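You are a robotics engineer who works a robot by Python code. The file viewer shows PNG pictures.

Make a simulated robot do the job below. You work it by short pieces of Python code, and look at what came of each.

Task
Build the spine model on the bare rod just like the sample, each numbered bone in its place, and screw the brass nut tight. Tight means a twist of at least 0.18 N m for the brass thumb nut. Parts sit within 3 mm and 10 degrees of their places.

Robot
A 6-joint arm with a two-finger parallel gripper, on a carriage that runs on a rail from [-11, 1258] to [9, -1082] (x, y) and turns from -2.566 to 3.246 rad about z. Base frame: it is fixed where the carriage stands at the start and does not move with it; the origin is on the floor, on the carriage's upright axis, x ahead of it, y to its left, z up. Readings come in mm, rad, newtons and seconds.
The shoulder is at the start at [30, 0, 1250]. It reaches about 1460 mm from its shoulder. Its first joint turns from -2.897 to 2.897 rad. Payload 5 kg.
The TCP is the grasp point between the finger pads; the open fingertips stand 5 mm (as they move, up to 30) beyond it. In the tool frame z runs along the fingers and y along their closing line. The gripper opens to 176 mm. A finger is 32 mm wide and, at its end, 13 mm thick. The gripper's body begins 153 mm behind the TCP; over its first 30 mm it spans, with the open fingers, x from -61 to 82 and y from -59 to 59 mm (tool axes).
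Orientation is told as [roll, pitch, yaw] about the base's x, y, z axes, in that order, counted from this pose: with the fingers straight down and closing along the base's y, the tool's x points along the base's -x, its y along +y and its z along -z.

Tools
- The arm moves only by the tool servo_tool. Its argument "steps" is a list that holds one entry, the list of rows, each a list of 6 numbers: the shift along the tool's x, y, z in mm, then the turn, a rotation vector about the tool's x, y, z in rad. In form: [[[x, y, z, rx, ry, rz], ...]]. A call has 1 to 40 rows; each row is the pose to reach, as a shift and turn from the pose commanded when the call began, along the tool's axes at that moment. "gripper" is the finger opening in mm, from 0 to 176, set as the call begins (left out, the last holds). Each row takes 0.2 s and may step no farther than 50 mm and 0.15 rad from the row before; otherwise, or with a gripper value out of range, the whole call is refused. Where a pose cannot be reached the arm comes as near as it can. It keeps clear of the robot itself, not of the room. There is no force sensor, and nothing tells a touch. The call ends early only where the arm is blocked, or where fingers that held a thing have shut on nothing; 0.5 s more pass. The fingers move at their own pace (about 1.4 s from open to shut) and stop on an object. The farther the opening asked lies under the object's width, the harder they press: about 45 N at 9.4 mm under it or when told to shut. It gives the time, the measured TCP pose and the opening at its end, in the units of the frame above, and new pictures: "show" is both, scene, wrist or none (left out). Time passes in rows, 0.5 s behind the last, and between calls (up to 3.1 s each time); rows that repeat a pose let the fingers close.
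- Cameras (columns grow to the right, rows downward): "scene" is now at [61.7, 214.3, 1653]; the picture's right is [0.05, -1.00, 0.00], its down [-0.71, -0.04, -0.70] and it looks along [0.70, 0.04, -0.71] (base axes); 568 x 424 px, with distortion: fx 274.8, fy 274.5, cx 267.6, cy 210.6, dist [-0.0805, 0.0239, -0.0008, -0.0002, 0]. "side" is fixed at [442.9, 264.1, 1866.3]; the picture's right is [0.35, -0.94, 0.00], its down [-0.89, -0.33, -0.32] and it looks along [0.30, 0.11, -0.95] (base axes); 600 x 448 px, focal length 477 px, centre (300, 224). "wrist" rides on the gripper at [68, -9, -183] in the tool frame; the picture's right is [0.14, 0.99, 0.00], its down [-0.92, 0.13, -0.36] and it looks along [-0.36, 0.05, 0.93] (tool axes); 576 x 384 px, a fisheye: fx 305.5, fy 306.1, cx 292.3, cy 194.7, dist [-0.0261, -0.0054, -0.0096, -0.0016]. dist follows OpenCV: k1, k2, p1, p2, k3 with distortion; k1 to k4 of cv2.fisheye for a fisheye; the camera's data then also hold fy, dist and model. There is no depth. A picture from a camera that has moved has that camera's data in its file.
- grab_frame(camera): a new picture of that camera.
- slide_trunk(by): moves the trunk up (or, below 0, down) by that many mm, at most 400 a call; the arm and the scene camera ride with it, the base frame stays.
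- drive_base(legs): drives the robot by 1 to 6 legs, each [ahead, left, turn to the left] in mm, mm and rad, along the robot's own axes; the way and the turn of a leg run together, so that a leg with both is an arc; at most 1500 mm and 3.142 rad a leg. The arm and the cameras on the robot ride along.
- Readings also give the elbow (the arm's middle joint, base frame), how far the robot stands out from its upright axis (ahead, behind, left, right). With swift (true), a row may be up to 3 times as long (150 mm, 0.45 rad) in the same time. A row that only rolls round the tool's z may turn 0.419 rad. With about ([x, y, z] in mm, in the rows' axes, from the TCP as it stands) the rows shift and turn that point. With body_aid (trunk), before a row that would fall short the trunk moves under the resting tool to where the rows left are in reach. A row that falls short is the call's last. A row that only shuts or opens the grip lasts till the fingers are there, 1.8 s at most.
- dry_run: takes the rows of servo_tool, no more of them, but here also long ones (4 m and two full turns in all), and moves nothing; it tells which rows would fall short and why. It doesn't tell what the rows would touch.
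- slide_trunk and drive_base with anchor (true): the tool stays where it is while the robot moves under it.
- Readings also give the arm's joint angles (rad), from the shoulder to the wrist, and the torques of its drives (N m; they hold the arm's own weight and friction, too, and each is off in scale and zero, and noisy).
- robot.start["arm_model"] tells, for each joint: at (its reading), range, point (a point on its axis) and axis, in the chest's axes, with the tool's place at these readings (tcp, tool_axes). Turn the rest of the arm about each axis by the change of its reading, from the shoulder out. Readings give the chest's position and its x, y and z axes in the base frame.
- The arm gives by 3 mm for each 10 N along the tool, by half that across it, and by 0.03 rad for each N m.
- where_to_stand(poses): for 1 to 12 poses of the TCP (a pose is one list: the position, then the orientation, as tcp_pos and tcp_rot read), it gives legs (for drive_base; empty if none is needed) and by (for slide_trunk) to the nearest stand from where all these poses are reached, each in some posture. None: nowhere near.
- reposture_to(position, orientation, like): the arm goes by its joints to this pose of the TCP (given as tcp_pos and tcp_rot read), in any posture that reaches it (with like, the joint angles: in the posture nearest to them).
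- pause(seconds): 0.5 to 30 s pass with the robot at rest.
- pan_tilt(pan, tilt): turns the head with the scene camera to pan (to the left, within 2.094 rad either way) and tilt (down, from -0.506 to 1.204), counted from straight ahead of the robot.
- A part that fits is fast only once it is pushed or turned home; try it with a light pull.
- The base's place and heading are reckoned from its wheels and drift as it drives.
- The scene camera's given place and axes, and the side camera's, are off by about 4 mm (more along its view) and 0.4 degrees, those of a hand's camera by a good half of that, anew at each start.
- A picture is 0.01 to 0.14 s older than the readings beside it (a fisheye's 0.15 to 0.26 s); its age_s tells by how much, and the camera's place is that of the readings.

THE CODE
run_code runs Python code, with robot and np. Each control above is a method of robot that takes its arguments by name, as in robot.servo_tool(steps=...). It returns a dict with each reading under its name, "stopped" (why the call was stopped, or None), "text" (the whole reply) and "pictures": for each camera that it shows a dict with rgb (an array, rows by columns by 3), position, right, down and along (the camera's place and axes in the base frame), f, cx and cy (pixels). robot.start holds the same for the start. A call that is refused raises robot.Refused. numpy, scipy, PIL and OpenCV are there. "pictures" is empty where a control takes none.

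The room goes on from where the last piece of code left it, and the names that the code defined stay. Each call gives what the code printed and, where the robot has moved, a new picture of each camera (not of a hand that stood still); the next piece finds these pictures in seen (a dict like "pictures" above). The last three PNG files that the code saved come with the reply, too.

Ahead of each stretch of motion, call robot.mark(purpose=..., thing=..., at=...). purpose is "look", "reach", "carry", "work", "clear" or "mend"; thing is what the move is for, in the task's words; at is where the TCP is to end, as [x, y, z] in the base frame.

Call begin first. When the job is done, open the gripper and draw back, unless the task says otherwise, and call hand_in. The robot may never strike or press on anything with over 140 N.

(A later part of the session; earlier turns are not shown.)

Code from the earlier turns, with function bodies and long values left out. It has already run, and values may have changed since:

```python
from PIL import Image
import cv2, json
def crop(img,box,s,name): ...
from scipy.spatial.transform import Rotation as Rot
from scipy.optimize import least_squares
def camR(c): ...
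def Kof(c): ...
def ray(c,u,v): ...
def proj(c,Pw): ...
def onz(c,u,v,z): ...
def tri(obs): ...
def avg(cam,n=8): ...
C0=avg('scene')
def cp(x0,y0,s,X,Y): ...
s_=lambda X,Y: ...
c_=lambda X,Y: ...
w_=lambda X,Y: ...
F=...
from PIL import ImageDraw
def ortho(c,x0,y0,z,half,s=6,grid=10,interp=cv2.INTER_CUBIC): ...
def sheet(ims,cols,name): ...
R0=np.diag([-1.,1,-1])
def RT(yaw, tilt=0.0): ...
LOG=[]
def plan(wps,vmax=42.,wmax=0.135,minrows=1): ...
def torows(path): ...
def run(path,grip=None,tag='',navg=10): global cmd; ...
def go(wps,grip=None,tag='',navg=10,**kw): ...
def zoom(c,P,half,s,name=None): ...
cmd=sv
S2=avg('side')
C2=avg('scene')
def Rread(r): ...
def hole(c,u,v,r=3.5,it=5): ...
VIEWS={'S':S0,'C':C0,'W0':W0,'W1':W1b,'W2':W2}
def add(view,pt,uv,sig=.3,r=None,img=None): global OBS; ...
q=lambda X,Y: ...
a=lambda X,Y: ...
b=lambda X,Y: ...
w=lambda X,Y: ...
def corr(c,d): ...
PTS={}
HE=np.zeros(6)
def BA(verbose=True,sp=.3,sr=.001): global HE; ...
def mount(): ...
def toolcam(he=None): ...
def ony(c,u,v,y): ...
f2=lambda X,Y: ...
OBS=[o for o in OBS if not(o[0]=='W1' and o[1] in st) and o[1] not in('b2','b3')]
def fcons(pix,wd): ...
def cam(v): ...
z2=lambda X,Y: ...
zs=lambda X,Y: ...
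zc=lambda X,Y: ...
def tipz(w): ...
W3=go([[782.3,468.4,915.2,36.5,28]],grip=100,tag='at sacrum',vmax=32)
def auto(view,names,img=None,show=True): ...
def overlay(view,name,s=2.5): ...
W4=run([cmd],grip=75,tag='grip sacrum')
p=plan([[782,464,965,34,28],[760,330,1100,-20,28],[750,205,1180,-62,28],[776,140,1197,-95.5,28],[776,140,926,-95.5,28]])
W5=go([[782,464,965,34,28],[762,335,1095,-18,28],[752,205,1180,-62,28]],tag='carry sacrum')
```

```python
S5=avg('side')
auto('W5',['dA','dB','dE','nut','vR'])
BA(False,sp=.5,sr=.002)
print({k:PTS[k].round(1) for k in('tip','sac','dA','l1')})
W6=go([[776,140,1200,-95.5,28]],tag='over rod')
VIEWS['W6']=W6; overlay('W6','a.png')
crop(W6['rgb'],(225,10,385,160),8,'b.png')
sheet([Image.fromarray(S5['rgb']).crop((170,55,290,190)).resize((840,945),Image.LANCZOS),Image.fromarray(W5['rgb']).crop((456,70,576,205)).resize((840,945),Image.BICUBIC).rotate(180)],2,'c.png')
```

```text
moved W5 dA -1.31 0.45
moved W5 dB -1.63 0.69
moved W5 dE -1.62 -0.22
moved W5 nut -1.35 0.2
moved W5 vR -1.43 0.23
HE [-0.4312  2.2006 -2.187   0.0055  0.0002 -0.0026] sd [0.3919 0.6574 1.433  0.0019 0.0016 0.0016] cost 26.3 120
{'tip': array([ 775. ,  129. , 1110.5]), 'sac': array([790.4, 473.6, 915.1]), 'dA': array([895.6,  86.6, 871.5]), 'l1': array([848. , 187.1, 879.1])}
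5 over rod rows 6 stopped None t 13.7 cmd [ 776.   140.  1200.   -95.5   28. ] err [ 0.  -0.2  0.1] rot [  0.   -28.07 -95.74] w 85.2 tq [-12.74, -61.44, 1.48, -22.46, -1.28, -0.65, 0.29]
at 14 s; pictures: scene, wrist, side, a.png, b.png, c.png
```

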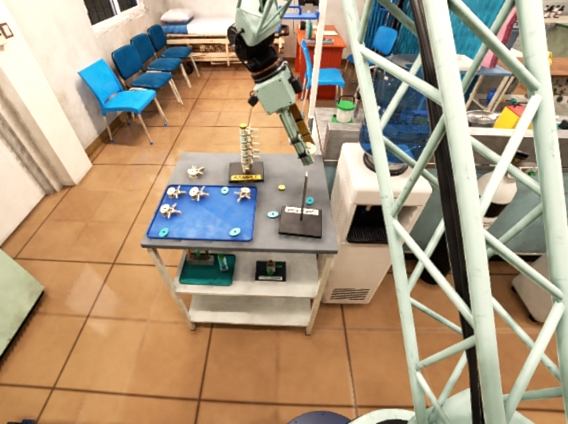

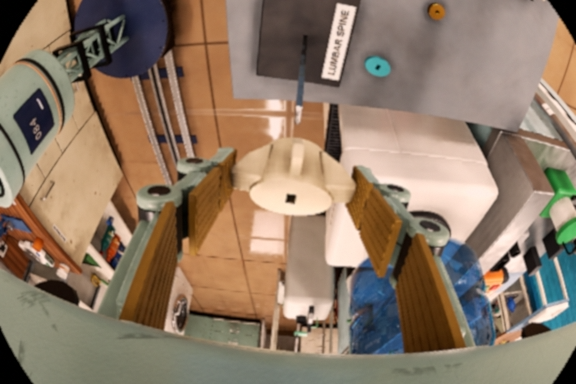

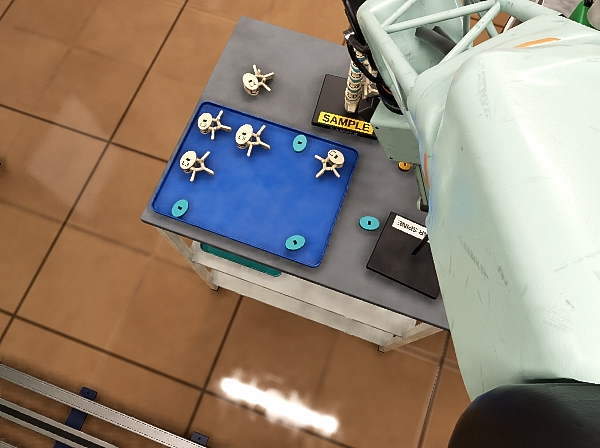

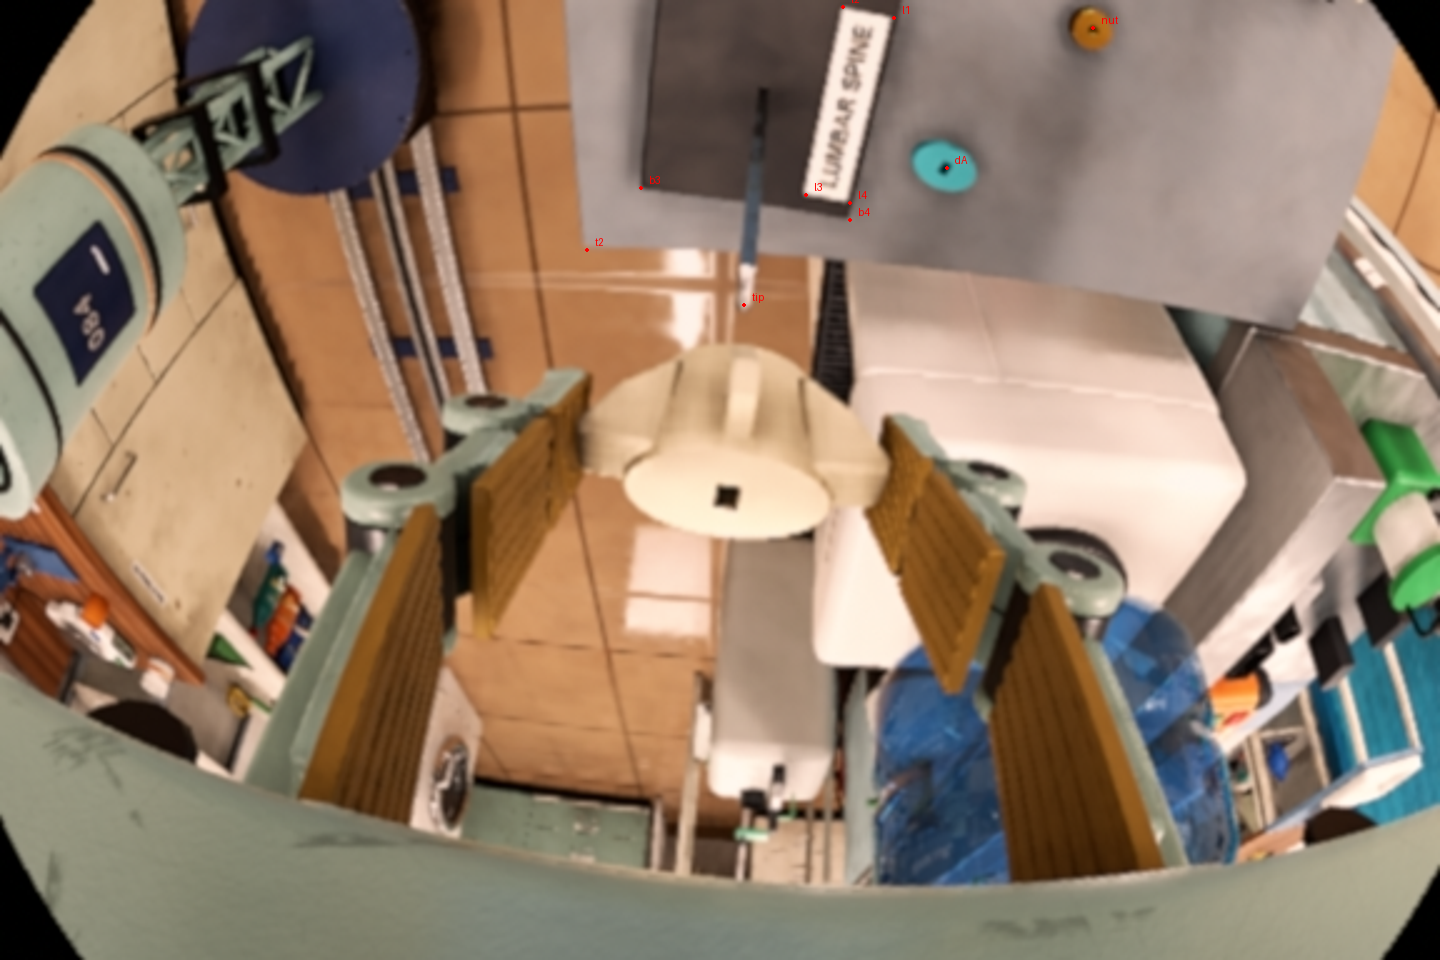

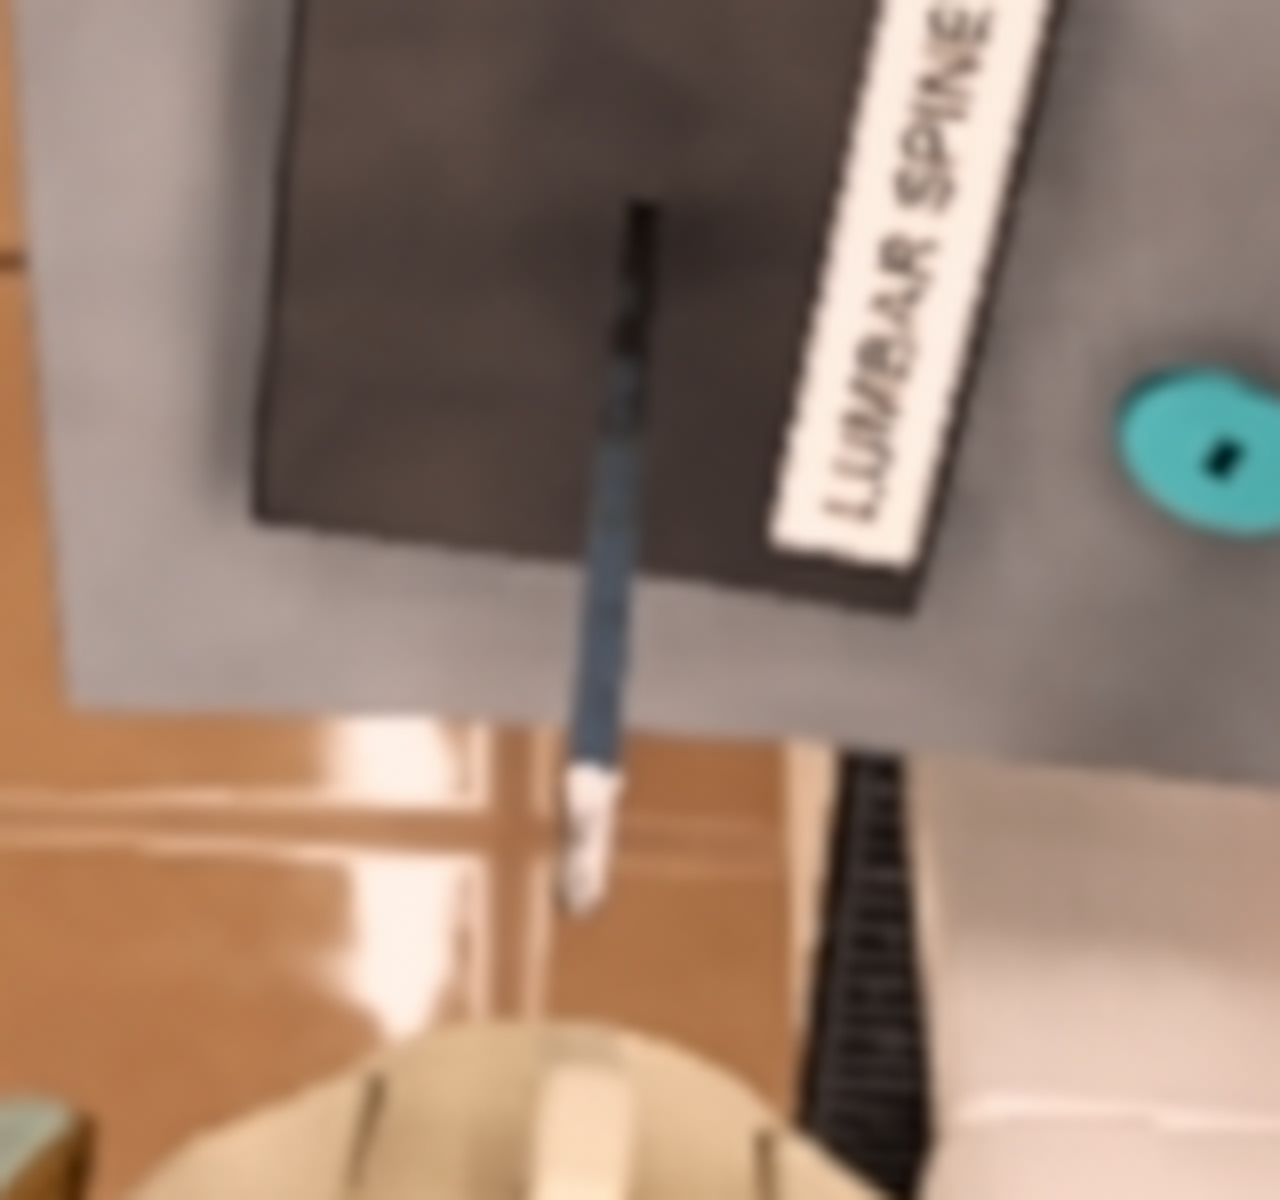

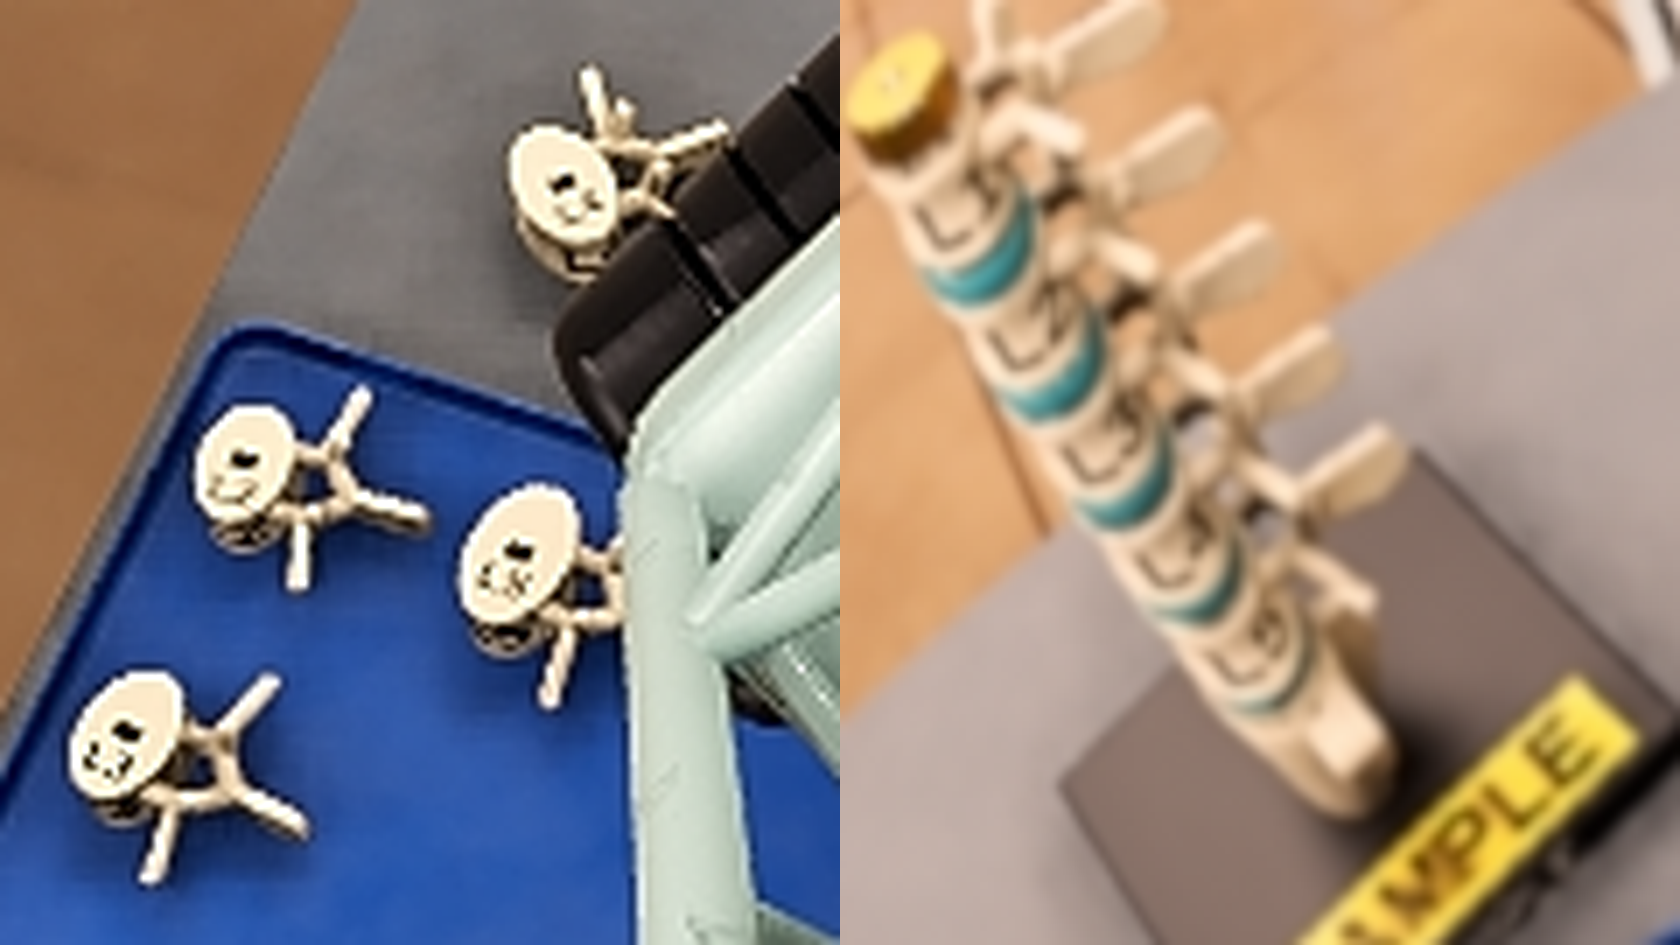

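```python
from scipy.ndimage import gaussian_filter1d
def samp(c,uv):
    uv=np.asarray(uv,np.float32); return cv2.remap(c['rgb'].astype(np.float32),uv[None,:,0],uv[None,:,1],cv2.INTER_CUBIC)[0]
def quad(c,Q,rng=3.5,ok=lambda uv:True):
    Q=np.array(Q); z=Q[:,2].mean(); lines=[]
    for i in range(4):
        A,B=Q[i],Q[(i+1)%4]; t=(B-A)/np.linalg.norm(B-A); n=np.array([t[1],-t[0],0]); E=[]
        for f in np.linspace(.12,.88,30):
            o=np.linspace(-rng,rng,71); Pp=A+(B-A)*f+o[:,None]*n; uv=proj(c,Pp)
            if uv.min()<1 or uv[:,0].max()>c['rgb'].shape[1]-2 or not ok(uv[35]): continue
            g=np.linalg.norm(gaussian_filter1d(samp(c,uv),5,axis=0,order=1,mode='nearest'),axis=1); j=g.argmax()
            if 5<j<65:
                ww=np.clip(g-.6*g[j],0,None); E.append((f,(ww*o).sum()/ww.sum()))
        E=np.array(E)
        if len(E)<8: lines.append(None); continue
        s=least_squares(lambda p:np.r_[p[0]+p[1]*(E[:,0]-.5)-E[:,1],p[1]/np.linalg.norm(B-A)*40],[np.median(E[:,1]),0],loss='cauchy',f_scale=.4).x
        lines.append((A+n*(s[0]-s[1]/2),B+n*(s[0]+s[1]/2)))
    out=[]
    for i in range(4):
        l1,l2=lines[i-1],lines[i]
        if l1 is None or l2 is None: out.append(None); continue
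        t=np.linalg.solve(np.c_[(l1[1]-l1[0])[:2],-(l2[1]-l2[0])[:2]],(l2[0]-l1[0])[:2]); out.append(l1[0]+t[0]*(l1[1]-l1[0]))
    return out
S6=avg('side'); C6=avg('scene')
auto('W6',['dA','nut'])
k6=lambda X,Y:cp(225,10,8,X,Y)
add('W6','t2',k6(68,711),.5); add('W6','tip',k6(578,915),.5); add('W6','b3',k6(252,521),.5); add('W6','b4',k6(916,617),.5)
def withimg(v,c): d=cam(v); d['rgb']=c['rgb']; return d
def standpts(x,y,z,a):
    R=Rot.from_euler('z',a,degrees=True).as_matrix()
    return [np.array([x,y,z])+R@[i,j,0] for i,j in [(70,80),(-70,80),(-70,-80),(70,-80)]],[np.array([x,y,z])+R@[i,j,0] for i,j in [(68,66),(38,66),(38,-66),(68,-66)]]
Bq,Lq=standpts(773,128.5,879,-5.5)
for v,c in [('W5',cam('W5')),('W6',cam('W6')),('S',withimg('S',S2)),('C',withimg('C',C2))]:
    o=quad(c,Lq); print(v,'label',[None if p is None else p.round(1) for p in o])
    for k,p in zip(['l1','l2','l3','l4'],o):
        if p is not None: add(v,k,proj(c,p)[0],.4)
    o=quad(c,Bq); print(v,'base',[None if p is None else p.round(1) for p in o])
BA(True,sp=.5,sr=.002)
def rodline(c,x,y,zs,rng=9):
    d=np.array([x,y])-c['position'][:2]; d/=np.linalg.norm(d); n=np.array([-d[1],d[0],0]); out=[]
    for z in zs:
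        o=np.linspace(-rng,rng,181); pr=np.mean([samp(c,proj(c,np.array([x,y,z+dz])+o[:,None]*n)) for dz in np.linspace(-4,4,9)],0)
        g=np.linalg.norm(gaussian_filter1d(pr,4,axis=0,order=1,mode='nearest'),axis=1); e=[]
        for sl in (slice(0,88),slice(93,181)):
            ww=np.clip(g[sl]-.6*g[sl].max(),0,None); e.append((ww*o[sl]).sum()/ww.sum())
        out.append((z,(e[0]+e[1])/2,e[1]-e[0]))
    return n[:2],np.array(out)
for v,c,zs in [('W5',cam('W5'),range(900,1050,15)),('W6',cam('W6'),range(900,1090,15)),('S',withimg('S',S2),range(900,1085,15)),('C',withimg('C',C6),range(900,1090,15))]:
    n,o=rodline(c,774.5,128.5,zs); print(v,n.round(2),'\n',o.T.round(1))
zoom(withimg('C',C6),[775,129,1150],30,16,'a.png')
```

```text
W5 label [array([846.7, 187.9, 879. ]), array([816.7, 190.1, 879. ]), array([804.6,  58.5, 879. ]), array([833.9,  55.3, 879. ])]
W5 base [array([848.5, 203.8, 879. ]), array([711.3, 217. , 879. ]), array([696.1,  55.9, 879. ]), array([833. ,  43.3, 879. ])]
W6 label [array([846.4, 187.6, 879. ]), array([817. , 190.4, 879. ]), array([802.6,  59.4, 879. ]), array([832.3,  56.5, 879. ])]
W6 base [None, None, array([695.4,  57.6, 879. ]), array([832.2,  44. , 879. ])]
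S label [array([846.1, 187.8, 879. ]), array([817.2, 190.3, 879. ]), array([804.4,  59.7, 879. ]), array([833.7,  56.7, 879. ])]
S base [array([847.9, 202.3, 879. ]), array([711.4, 214.5, 879. ]), array([696.2,  55.8, 879. ]), array([832.9,  43.1, 879. ])]
C label [array([847.9, 188.3, 879. ]), array([817.3, 191.1, 879. ]), array([804.8,  59.6, 879. ]), array([835.4,  56.8, 879. ])]
C base [array([850. , 203.1, 879. ]), array([712.8, 215.9, 879. ]), array([697.1,  54.8, 879. ]), array([834.4,  42.9, 879. ])]
HE [-0.6158  2.074  -2.2033  0.0049  0.001  -0.0024] sd [0.3817 0.5341 1.2221 0.0017 0.0015 0.0015] cost 34.0 146
C [-1.9685 -1.6864 -5.8611 -0.0048 -0.0013  0.0061] rms 0.22 []
S [ 1.6253  0.5214 -2.0775 -0.0037 -0.0015 -0.0003] rms 0.3 [('t2', [-1.1, 0.9])]
W0 [ 0.33   -0.0266 -0.0392  0.0003  0.0026  0.0003] rms 0.19 []
W1 [-0.2993 -0.2061  0.0884  0.0018 -0.0028  0.0005] rms 0.2 []
W2 [-0.321   0.2184 -0.8639 -0.0006 -0.0022 -0.0015] rms 0.3 []
W3 [ 0.1056 -0.131   0.6122  0.0012  0.0002 -0.001 ] rms 0.22 []
W5 [ 0.1751 -0.0262  0.0077  0.0006  0.0006  0.0019] rms 0.14 []
W6 [ 0.004  -0.1536 -0.0154 -0.0006  0.0021 -0.0017] rms 0.25 []
dA [895.6  86.5 871.4] [0.8 0.6 1.6]
dB [810.7 237.8 871.4] [0.6 0.5 1.6]
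dC [710.4 375.3 876. ] [0.6 0.6 1.7]
dD [695.6 642.9 876. ] [0.9 1.3 1.7]
dE [939.6 449.8 876. ] [1.1 0.8 1.7]
nut [973.5 204.4 872.9] [1.  0.6 1.8]
sac [790.7 473.7 914.9] [1.  0.9 1.7]
vR [928.3 357.8 889.9] [1.  0.6 1.7]
vT [1048.   615.8  889.5] [2.2 1.5 2.4]
vA [910.4 674.9 889.2] [1.7 1.6 2.3]
vB [908.6 574.1 893.6] [1.6 1.3 2.2]
vC [804.4 668.8 891.7] [1.4 1.7 2.4]
t3 [1241.1  725.6  861.3] [3.1 2.2 2.4]
t2 [649.9  -1.6 861.2] [0.8 0.8 2.4]
tip [ 775.2  128.  1112.3] [0.6 1.1 1.8]
b1 [848.9 201.7 879.8] [1.1 0.9 1.7]
b4 [835.2  44.1 879.8] [1.  1.  1.8]
l1 [846.8 187.9 879.8] [0.8 0.6 1.7]
l2 [817.1 190.5 879.8] [0.7 0.6 1.7]
l3 [803.9  59.5 879.9] [0.8 0.8 1.8]
l4 [833.4  56.6 879.9] [0.8 0.8 1.8]
W5 [0.9  0.44] 
 [[ 900.   915.   930.   945.   960.   975.   990.  1005.  1020.  1035. ]
 [   0.8    0.6    0.5    0.1    3.5    2.2    2.1    0.4    0.8   -1.8]
 [   8.4    8.5    9.7    9.1    9.3    5.7    5.5    9.1    9.5    5.4]]
W6 [ 1.   -0.05] 
 [[ 900.   915.   930.   945.   960.   975.   990.  1005.  1020.  1035.  1050.  1065.  1080. ]
 [   0.2    0.7    0.7    0.3    0.1   -0.6    0.     0.     0.6    0.5    0.8    0.7   -0.9]
 [   6.     5.7    5.9    6.     3.9    6.3    6.3    6.2    7.2    6.4    6.4    6.     8.7]]
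S [0.37 0.93] 
 [[ 900.   915.   930.   945.   960.   975.   990.  1005.  1020.  1035.  1050.  1065.  1080. ]
 [  -1.1   -1.    -1.    -1.1   -1.1   -0.4   -0.6   -0.7   -1.    -0.9   -1.1   -1.1   -1.3]
 [   8.5    8.7    8.3    8.5    8.4    8.1    8.4   10.4    9.3    7.7    8.5    8.6    8.4]]
C [0.12 0.99] 
 [[ 900.   915.   930.   945.   960.   975.   990.  1005.  1020.  1035.  1050.  1065.  1080. ]
 [  -0.1   -0.7   -0.1    0.7   -0.5   -1.    -0.8   -0.9   -0.8   -1.1   -1.1   -0.7   -1.2]
 [   9.3    8.8    8.2    7.5    8.5    9.8   10.1    8.5    9.6    8.1    8.7    8.8    8.1]]
zoom origin 277 131 s 16
at 14 s; pictures: a.png
```

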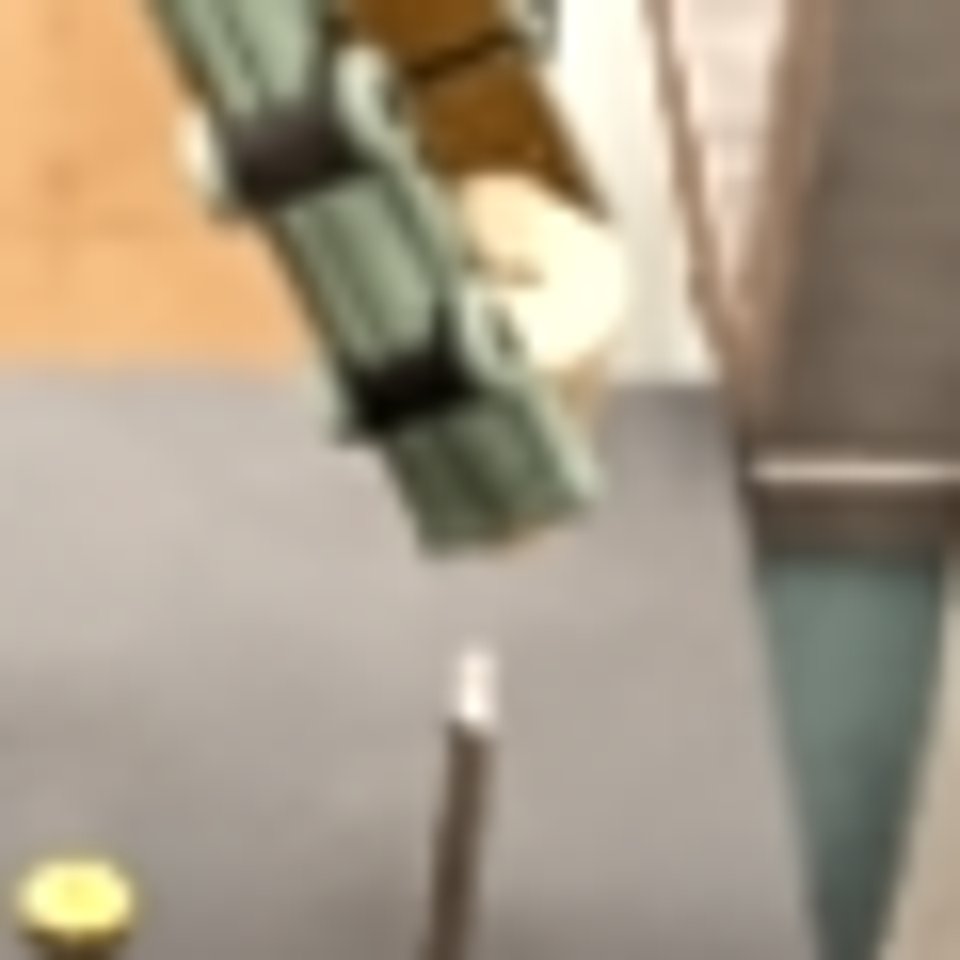

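```python
ROD=np.array([775.1,127.4]); ZT=1112.3; ZB=879.8
c3=cam('W3'); c6=cam('W6')
dist=np.linalg.norm(PTS['sac']-c3['position']); h3=hole(W3,*q(725,494),8); h4=hole(W4,*h3,8); h6=hole(W6,*h3,8); print(dist,h3,h4,h6)
H=c6['position']+ray(c6,*h6)*dist; print('hole',H.round(2))
up=camR(c6)@camR(c3).T@[0,0,1]; print('axis',up.round(4))
print(tri([(c6,*h6),(cam('C'),*cp(277,131,16,518,268))]))
print({k:v for k,v in C6.items() if k in('position','right','down','along')},{k:v for k,v in C0.items() if k in('position','right','down','along')})
print(LOG[-1]['r']['chest position'],LOG[-1]['r']['chest axes'])
def tcp_from(c):
    tc=toolcam(); R=camR(c)@camR(tc).T; return c['position']-R@tc['position'],np.degrees(Rot.from_matrix(R@R0.T).as_euler('xyz'))
for v,i in (('W1',0),('W2',1),('W3',2),('W5',4),('W6',5)):
    p,e=tcp_from(cam(v)); p2,e2=tcp_from(corr(VIEWS[v],HE)); l=LOG[i]; print(v,(p-l['cmd'][:3]).round(1),(p2-l['cmd'][:3]).round(1),(np.array(l['r']['tcp_pos'])-l['cmd'][:3]).round(1),e.round(2),e2.round(2))
print(mount()[0])
sheet([ortho(c6,*H,45,s=7),ortho(c3,*PTS['sac'],45,s=7)],2,'a.png')
```

```text
205.7142235381952 (np.float64(289.7702931372879), np.float64(197.84195136484695)) (np.float64(290.33153128167993), np.float64(198.08700212075487)) (np.float64(290.47187583744875), np.float64(198.18856556230958))
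hole [ 776.08  129.78 1200.5 ]
axis [ 0.0034 -0.0006  1.    ]
(array([ 776.41074111,  129.2190783 , 1201.1326557 ]), [array([0.41, 1.28]), array([-0.2 ,  0.24])])
{'position': array([  61.9,  214.4, 1653. ]), 'right': array([ 0.0519, -0.9987,  0.0001]), 'down': array([-0.7111, -0.037 , -0.7022]), 'along': array([ 0.7012,  0.0364, -0.712 ])} {'position': array([  61.7,  214.3, 1653. ]), 'right': array([ 0.0519, -0.9986,  0.    ]), 'down': array([-0.7109, -0.037 , -0.7023]), 'along': array([ 0.7013,  0.0365, -0.7119])}
[0.0, -0.1, 1250.2] [[1.0, 0.0, -0.0001], [0.0, 1.0, -0.0001], [0.0001, 0.0001, 1.0]]
W1 [-0.6 -0.3  2.5] [-0.4  0.6  2.8] [-0.2  0.2  3.4] [ -0.24 -11.86   4.89] [ -0.11 -11.94   4.97]
W2 [-0.5 -1.6  1.6] [-0.6 -0.8  0.8] [-1.5 -0.6 -0. ] [ -0.27 -27.7   33.28] [ -0.11 -27.65  33.24]
W3 [-0.1 -0.4 -0.2] [-0.2 -0.6  0.5] [-0.6  0.2 -0.1] [ -0.05 -28.03  36.49] [ -0.   -28.1   36.43]
W5 [ 0.6  1.8 -0.1] [ 0.4  1.5 -0. ] [ 0.6  0.6 -1.4] [ -0.39 -27.88 -61.52] [ -0.5  -27.92 -61.42]
W6 [1.1 0.1 0.5] [0.7 0.  0.5] [ 0.  -0.2  0.1] [ -0.28 -28.02 -95.57] [ -0.29 -27.99 -95.72]
[  67.18964886   -9.72715669 -184.16210338]
at 14 s; pictures: a.png
```

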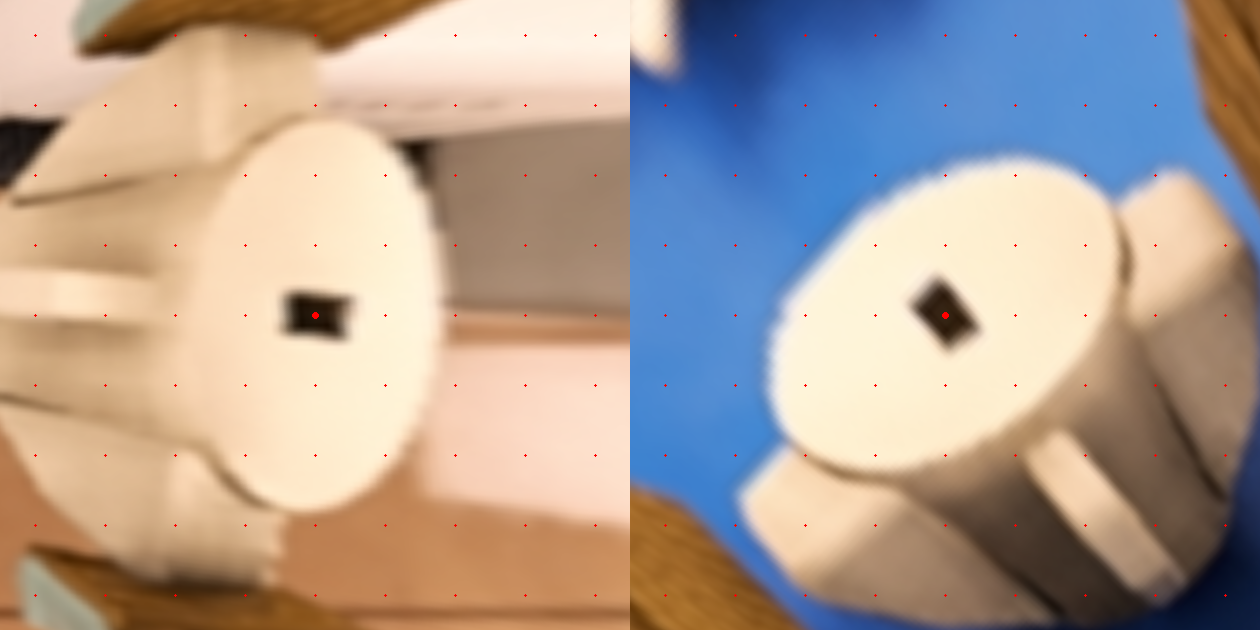

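```python
W7=go([[775.1,137.9,1175,-95.5,28],[775.1,137.9,1149,-95.5,28]],tag='enter',vmax=12)
def state(W,h0,dist,r=8):
    c=corr(W,HE); h=hole(W,*h0,r); H=c['position']+ray(c,*h)*dist; p,e=tcp_from(c)
    print('hole px',np.round(h,2),'H',H.round(2),'H-ROD',(H[:2]-ROD).round(2),'tcp-cmd',(p-cmd[:3]).round(1),e.round(2)); return H
state(W7,h6,dist)
print(rodline(corr(W7,HE),*ROD,range(900,1040,15))[1].T.round(1))
```

```text
6 enter rows 6 stopped None t 15.1 cmd [ 775.1  137.9 1149.   -95.5   28. ] err [ 1.  -0.3 10.3] rot [  0.29 -28.36 -95.63] w 85.2 tq [-12.35, -40.96, 2.27, -14.52, 1.74, 2.96, 0.17]
hole px [290.51 198.23] H [ 773.21  126.51 1160.29] H-ROD [-1.89 -0.89] tcp-cmd [-0.9 -1.1 11.2] [  0.06 -28.32 -95.72]
[[ 900.   915.   930.   945.   960.   975.   990.  1005.  1020.  1035. ]
 [  -0.7    0.5    1.1   -0.2   -0.5   -0.4   -1.    -1.3   -1.2   -0.9]
 [   5.8    4.7    3.3    5.9    2.5    3.     6.4    6.7    6.4    6.2]]
at 15 s; pictures: scene, wrist, side
```

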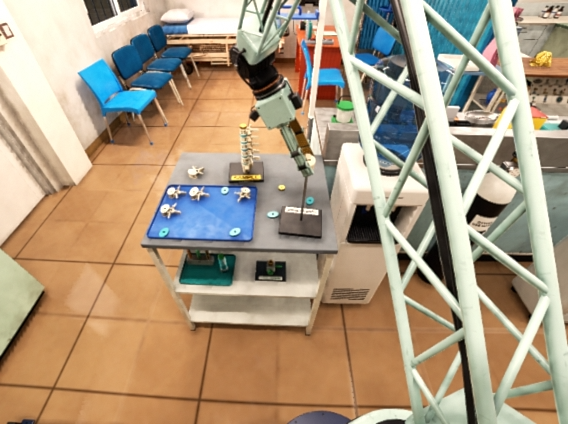

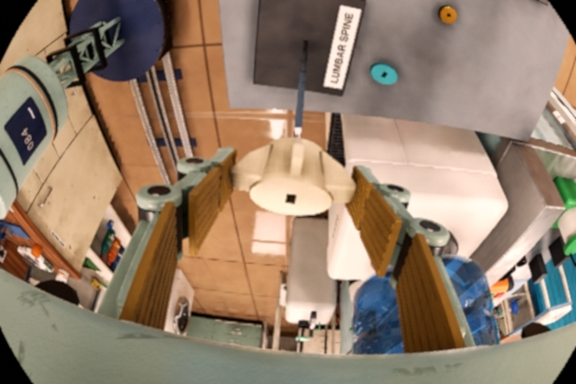

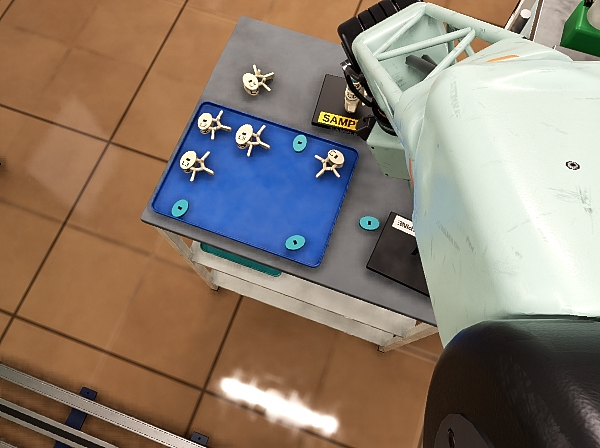

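```python
VIEWS['W7']=W7; S7=avg('side'); C7=avg('scene')
auto('W7',['dA','nut'])
Lq=[PTS[k] for k in ['l1','l2','l3','l4']]
for v in ('W6','W7'):
    c=corr(VIEWS[v],HE); o=quad(c,Lq); print(v,'label',[None if p is None else p.round(1) for p in o]); o=quad(c,standpts(772.5,129,879.8,-5.2)[0]); print(v,'base',[None if p is None else p.round(1) for p in o])
    print([(o[1],onz(c,o[2],o[3],PTS[o[1]][2]).round(1)) for o in OBS if o[0]==v and o[1] in('dA','nut')])
def vert(c,P,half,hz,s=10,n=None):
    # view resampled on a vertical plane through P, facing the camera
    if n is None:
        d=np.array(P[:2])-c['position'][:2]; d/=np.linalg.norm(d); n=np.array([d[1],-d[0],0])
    a=(np.arange(int(2*half*s))+.5)/s-half; b=hz-(np.arange(int(2*hz*s))+.5)/s
    A,B=np.meshgrid(a,b); X=np.array(P)+A.reshape(-1,1)*n+B.reshape(-1,1)*[0,0,1]
    uv=proj(c,X).astype(np.float32); im=Image.fromarray(cv2.remap(c['rgb'],uv[:,0].reshape(A.shape),uv[:,1].reshape(A.shape),cv2.INTER_CUBIC))
    d=ImageDraw.Draw(im)
    for z in np.arange(-(hz//5)*5,hz,5):
        for x in (-10,-5,0,5,10):
            u=(x+half)*s; v=(hz-z)*s; r=3 if x==0 and z==0 else 1; d.ellipse([u-r,v-r,u+r,v+r],fill=(255,0,0))
    return im
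sheet([vert(cam('W6'),[*ROD,ZT+35],15,70,9),vert(corr(W7,HE),[*ROD,ZT],15,70,9),vert(withimg('C',C6),[*ROD,ZT],20,70,9),vert(withimg('C',C7),[*ROD,ZT],20,70,9)],4,'a.png')
t0=onz(cam('W0'),*F['rodtop'][1][1:],ZT); t1=onz(cam('W1'),*cp(275,200,18,312,688),ZT)
sheet([vert(cam('W6'),[*ROD,ZT-10],12,22,16),vert(cam('W0'),t0-[0,0,10],12,22,16),vert(cam('W1'),t1-[0,0,10],12,22,16),vert(withimg('S',S2),[*ROD,ZT-10],12,22,16)],4,'b.png')
print(LOG[-2]['r']['text']);print(LOG[-1]['r']['text'])
```

```text
moved W7 nut 0.96 -0.75
W6 label [array([846.6, 187.7, 879.8]), array([817.1, 190.4, 879.8]), array([802.8,  59.7, 879.9]), array([832.2,  56.7, 879.9])]
W6 base [None, None, array([695.7,  57.8, 879.8]), array([832.1,  44.4, 879.8])]
[('dA', array([894.8,  86. , 871.4])), ('nut', array([973.6, 203.8, 872.9]))]
W7 label [array([846.7, 188.9, 879.8]), array([817.4, 191.7, 879.8]), array([804.2,  60.2, 879.9]), array([833.8,  57.5, 879.9])]
W7 base [None, None, array([697.2,  57.6, 879.8]), array([832.8,  45. , 879.8])]
[('dA', array([896.2,  87.4, 871.4])), ('nut', array([974.7, 206. , 872.9]))]
time: 13.7
tcp_pos: [776.0, 139.8, 1200.1]
tcp_rot: [0.0, -0.49, -1.671]
width: 85.2
joint angles: [-0.37, 0.632, 0.0, 1.602, 2.672, -1.187, -0.859]
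joint torques: [-12.74, -61.44, 1.48, -22.46, -1.28, -0.65, 0.29]
elbow: [420.8, 152.2, 1749.7]
joints allow a turn about the tool's z of: [3.84, -2.094]
trunk travel left (down, up): [-217.0, 133.0]
robot x, y, heading: [-2.8, 2.3, -0.0]
stands out: [860.0, 247.0, 1489.0, 1313.0]
chest position: [0.0, -0.1, 1250.2]
chest axes: [[1.0, 0.0, -0.0001], [0.0, 1.0, -0.0001], [0.0001, 0.0001, 1.0]]
head pan, tilt: [0.052, 0.792]
time: 15.1
tcp_pos: [776.1, 137.6, 1159.3]
tcp_rot: [0.005, -0.495, -1.669]
width: 85.2
joint angles: [-0.37, 0.665, 0.0, 1.641, 2.649, -1.122, -0.82]
joint torques: [-12.35, -40.96, 2.27, -14.52, 1.74, 2.96, 0.17]
elbow: [437.6, 157.6, 1732.7]
joints allow a turn about the tool's z of: [3.84, -2.094]
trunk travel left (down, up): [-217.0, 133.0]
robot x, y, heading: [-2.8, 2.3, -0.0]
stands out: [858.0, 247.0, 1489.0, 1313.0]
chest position: [-1.2, -0.8, 1249.4]
chest axes: [[1.0, -0.0001, 0.001], [0.0001, 1.0, 0.0003], [-0.001, -0.0003, 1.0]]
head pan, tilt: [0.052, 0.792]
at 15 s; pictures: a.png, b.png
```

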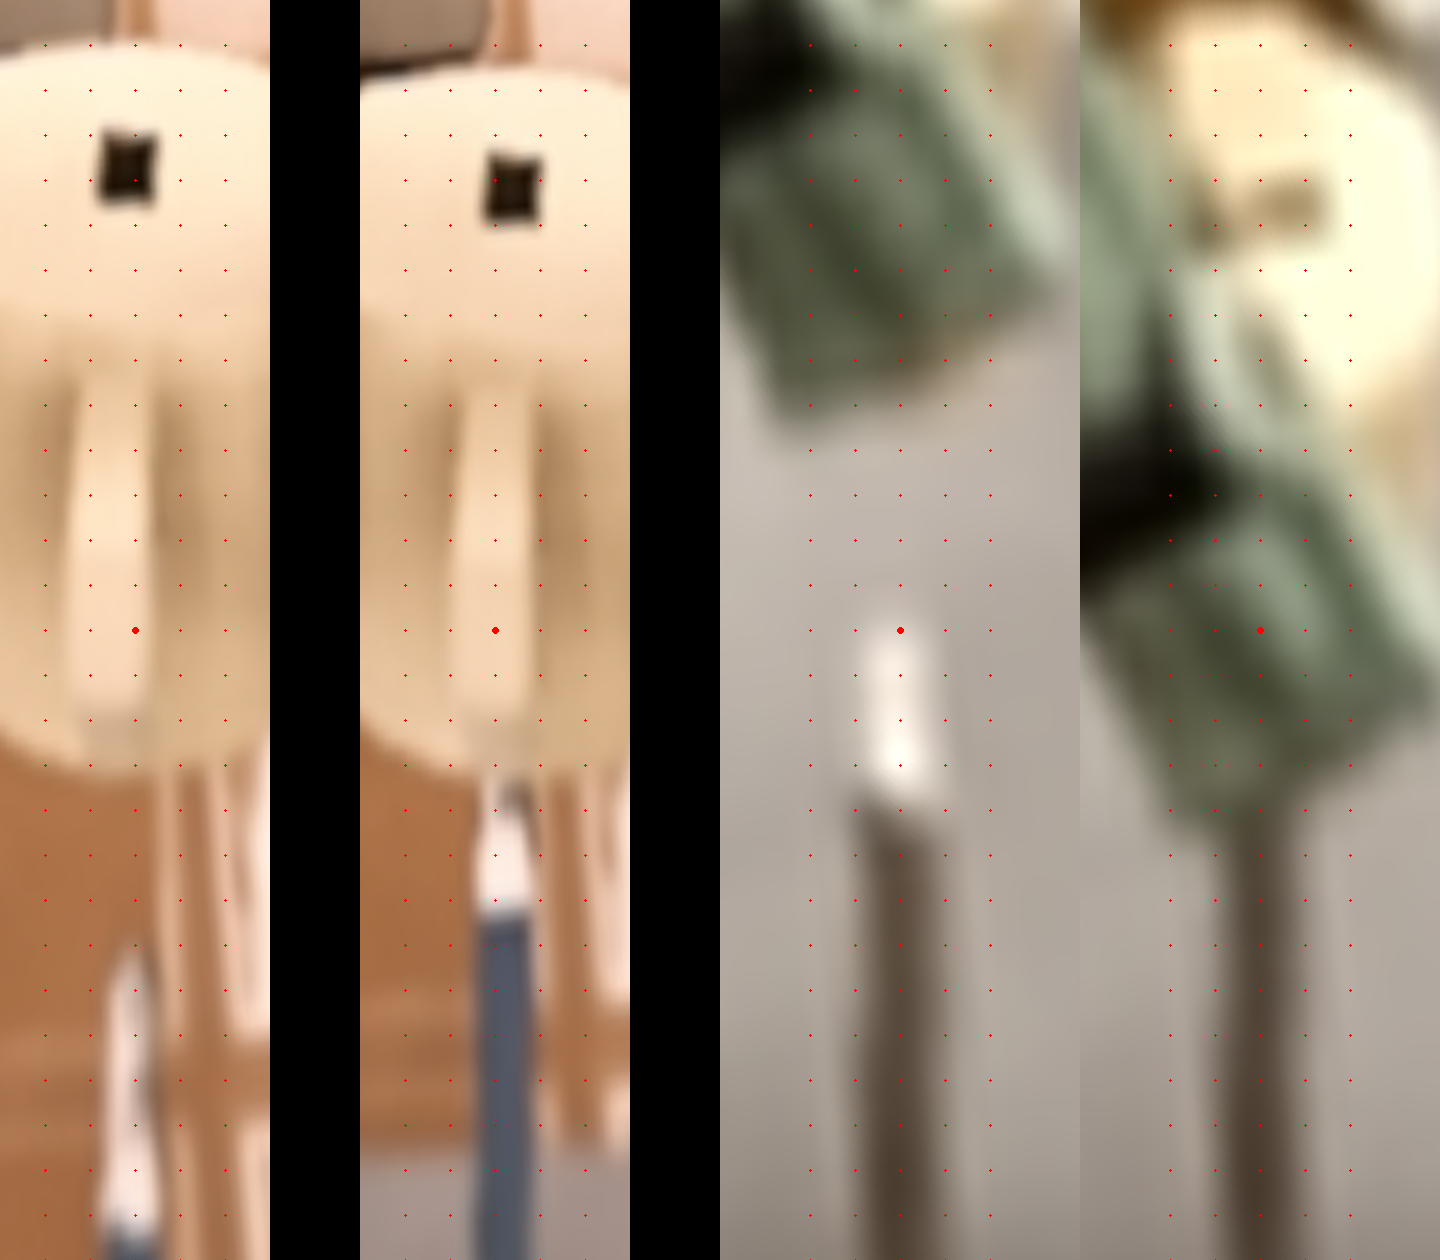

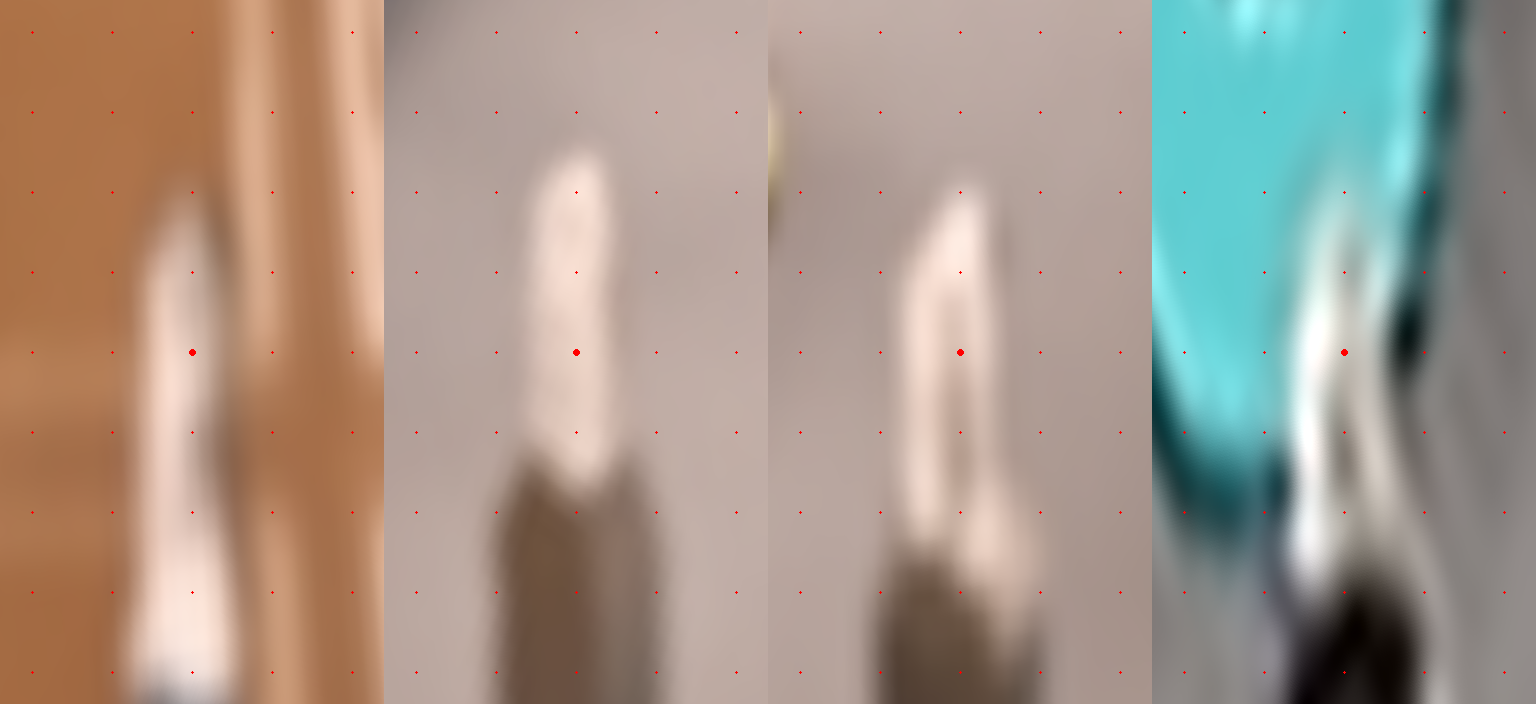

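```python
robot.mark(purpose='mend',thing='sacrum (bottom bone)',at=[775.7,139.1,1161])
W8=go([[775.1,137.9,1158,-95.5,28],[775.7,139.1,1161,-95.5,28]],tag='unload',vmax=8)
VIEWS['W8']=W8; C8=avg('scene')
state(W8,h6,dist)
auto('W8',['dA','nut'])
for v in ('W8',):
    c=corr(VIEWS[v],HE); o=quad(c,Lq); print(v,'label',[None if p is None else p.round(1) for p in o]); o=quad(c,standpts(772.5,129,879.8,-5.2)[0]); print(v,'base',[None if p is None else p.round(1) for p in o])
    print([(o[1],onz(c,o[2],o[3],PTS[o[1]][2]).round(1)) for o in OBS if o[0]==v and o[1] in('dA','nut')])
print(rodline(corr(W8,HE),*ROD,range(900,1080,15))[1].T.round(1))
print(LOG[-1]['r']['chest position'])
sheet([vert(corr(W7,HE),[*ROD,ZT],20,70,9),vert(corr(W8,HE),[*ROD,ZT],20,70,9),vert(withimg('C',C7),[*ROD,ZT],24,70,9),vert(withimg('C',C8),[*ROD,ZT],24,70,9)],4,'a.png')
```

```text
7 unload rows 2 stopped None t 16.0 cmd [ 775.7  139.1 1161.   -95.5   28. ] err [-0.6 -0.3  0.9] rot [  0.   -27.79 -95.57] w 85.2 tq [-12.76, -60.08, 2.01, -21.64, -1.39, -0.52, 0.37]
hole px [290.52 198.24] H [ 774.74  127.77 1161.7 ] H-ROD [-0.36  0.37] tcp-cmd [ 0.  -1.   0.7] [ -0.21 -27.82 -95.47]
moved W8 dA 0.31 -1.2
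moved W8 nut 0.95 -1.55
W8 label [array([846. , 189.9, 879.8]), array([816.6, 192.6, 879.8]), array([803.6,  61.2, 879.9]), array([833. ,  58.3, 879.9])]
W8 base [None, None, array([695.8,  58. , 879.8]), array([832.5,  45.6, 879.8])]
[('dA', array([895.7,  88.6, 871.4])), ('nut', array([974.4, 207.3, 872.9]))]
[[ 900.   915.   930.   945.   960.   975.   990.  1005.  1020.  1035.  1050.  1065. ]
 [  -1.4    0.4    0.7   -0.9   -0.1   -1.1   -1.3   -1.4   -0.9   -1.    -1.1   -1. ]
 [   5.8    3.6    3.2    6.2    1.2    3.4    6.2    6.5    6.1    6.3    6.7    6.2]]
[0.8, -1.0, 1250.3]
at 16 s; pictures: scene, wrist, side, a.png
```

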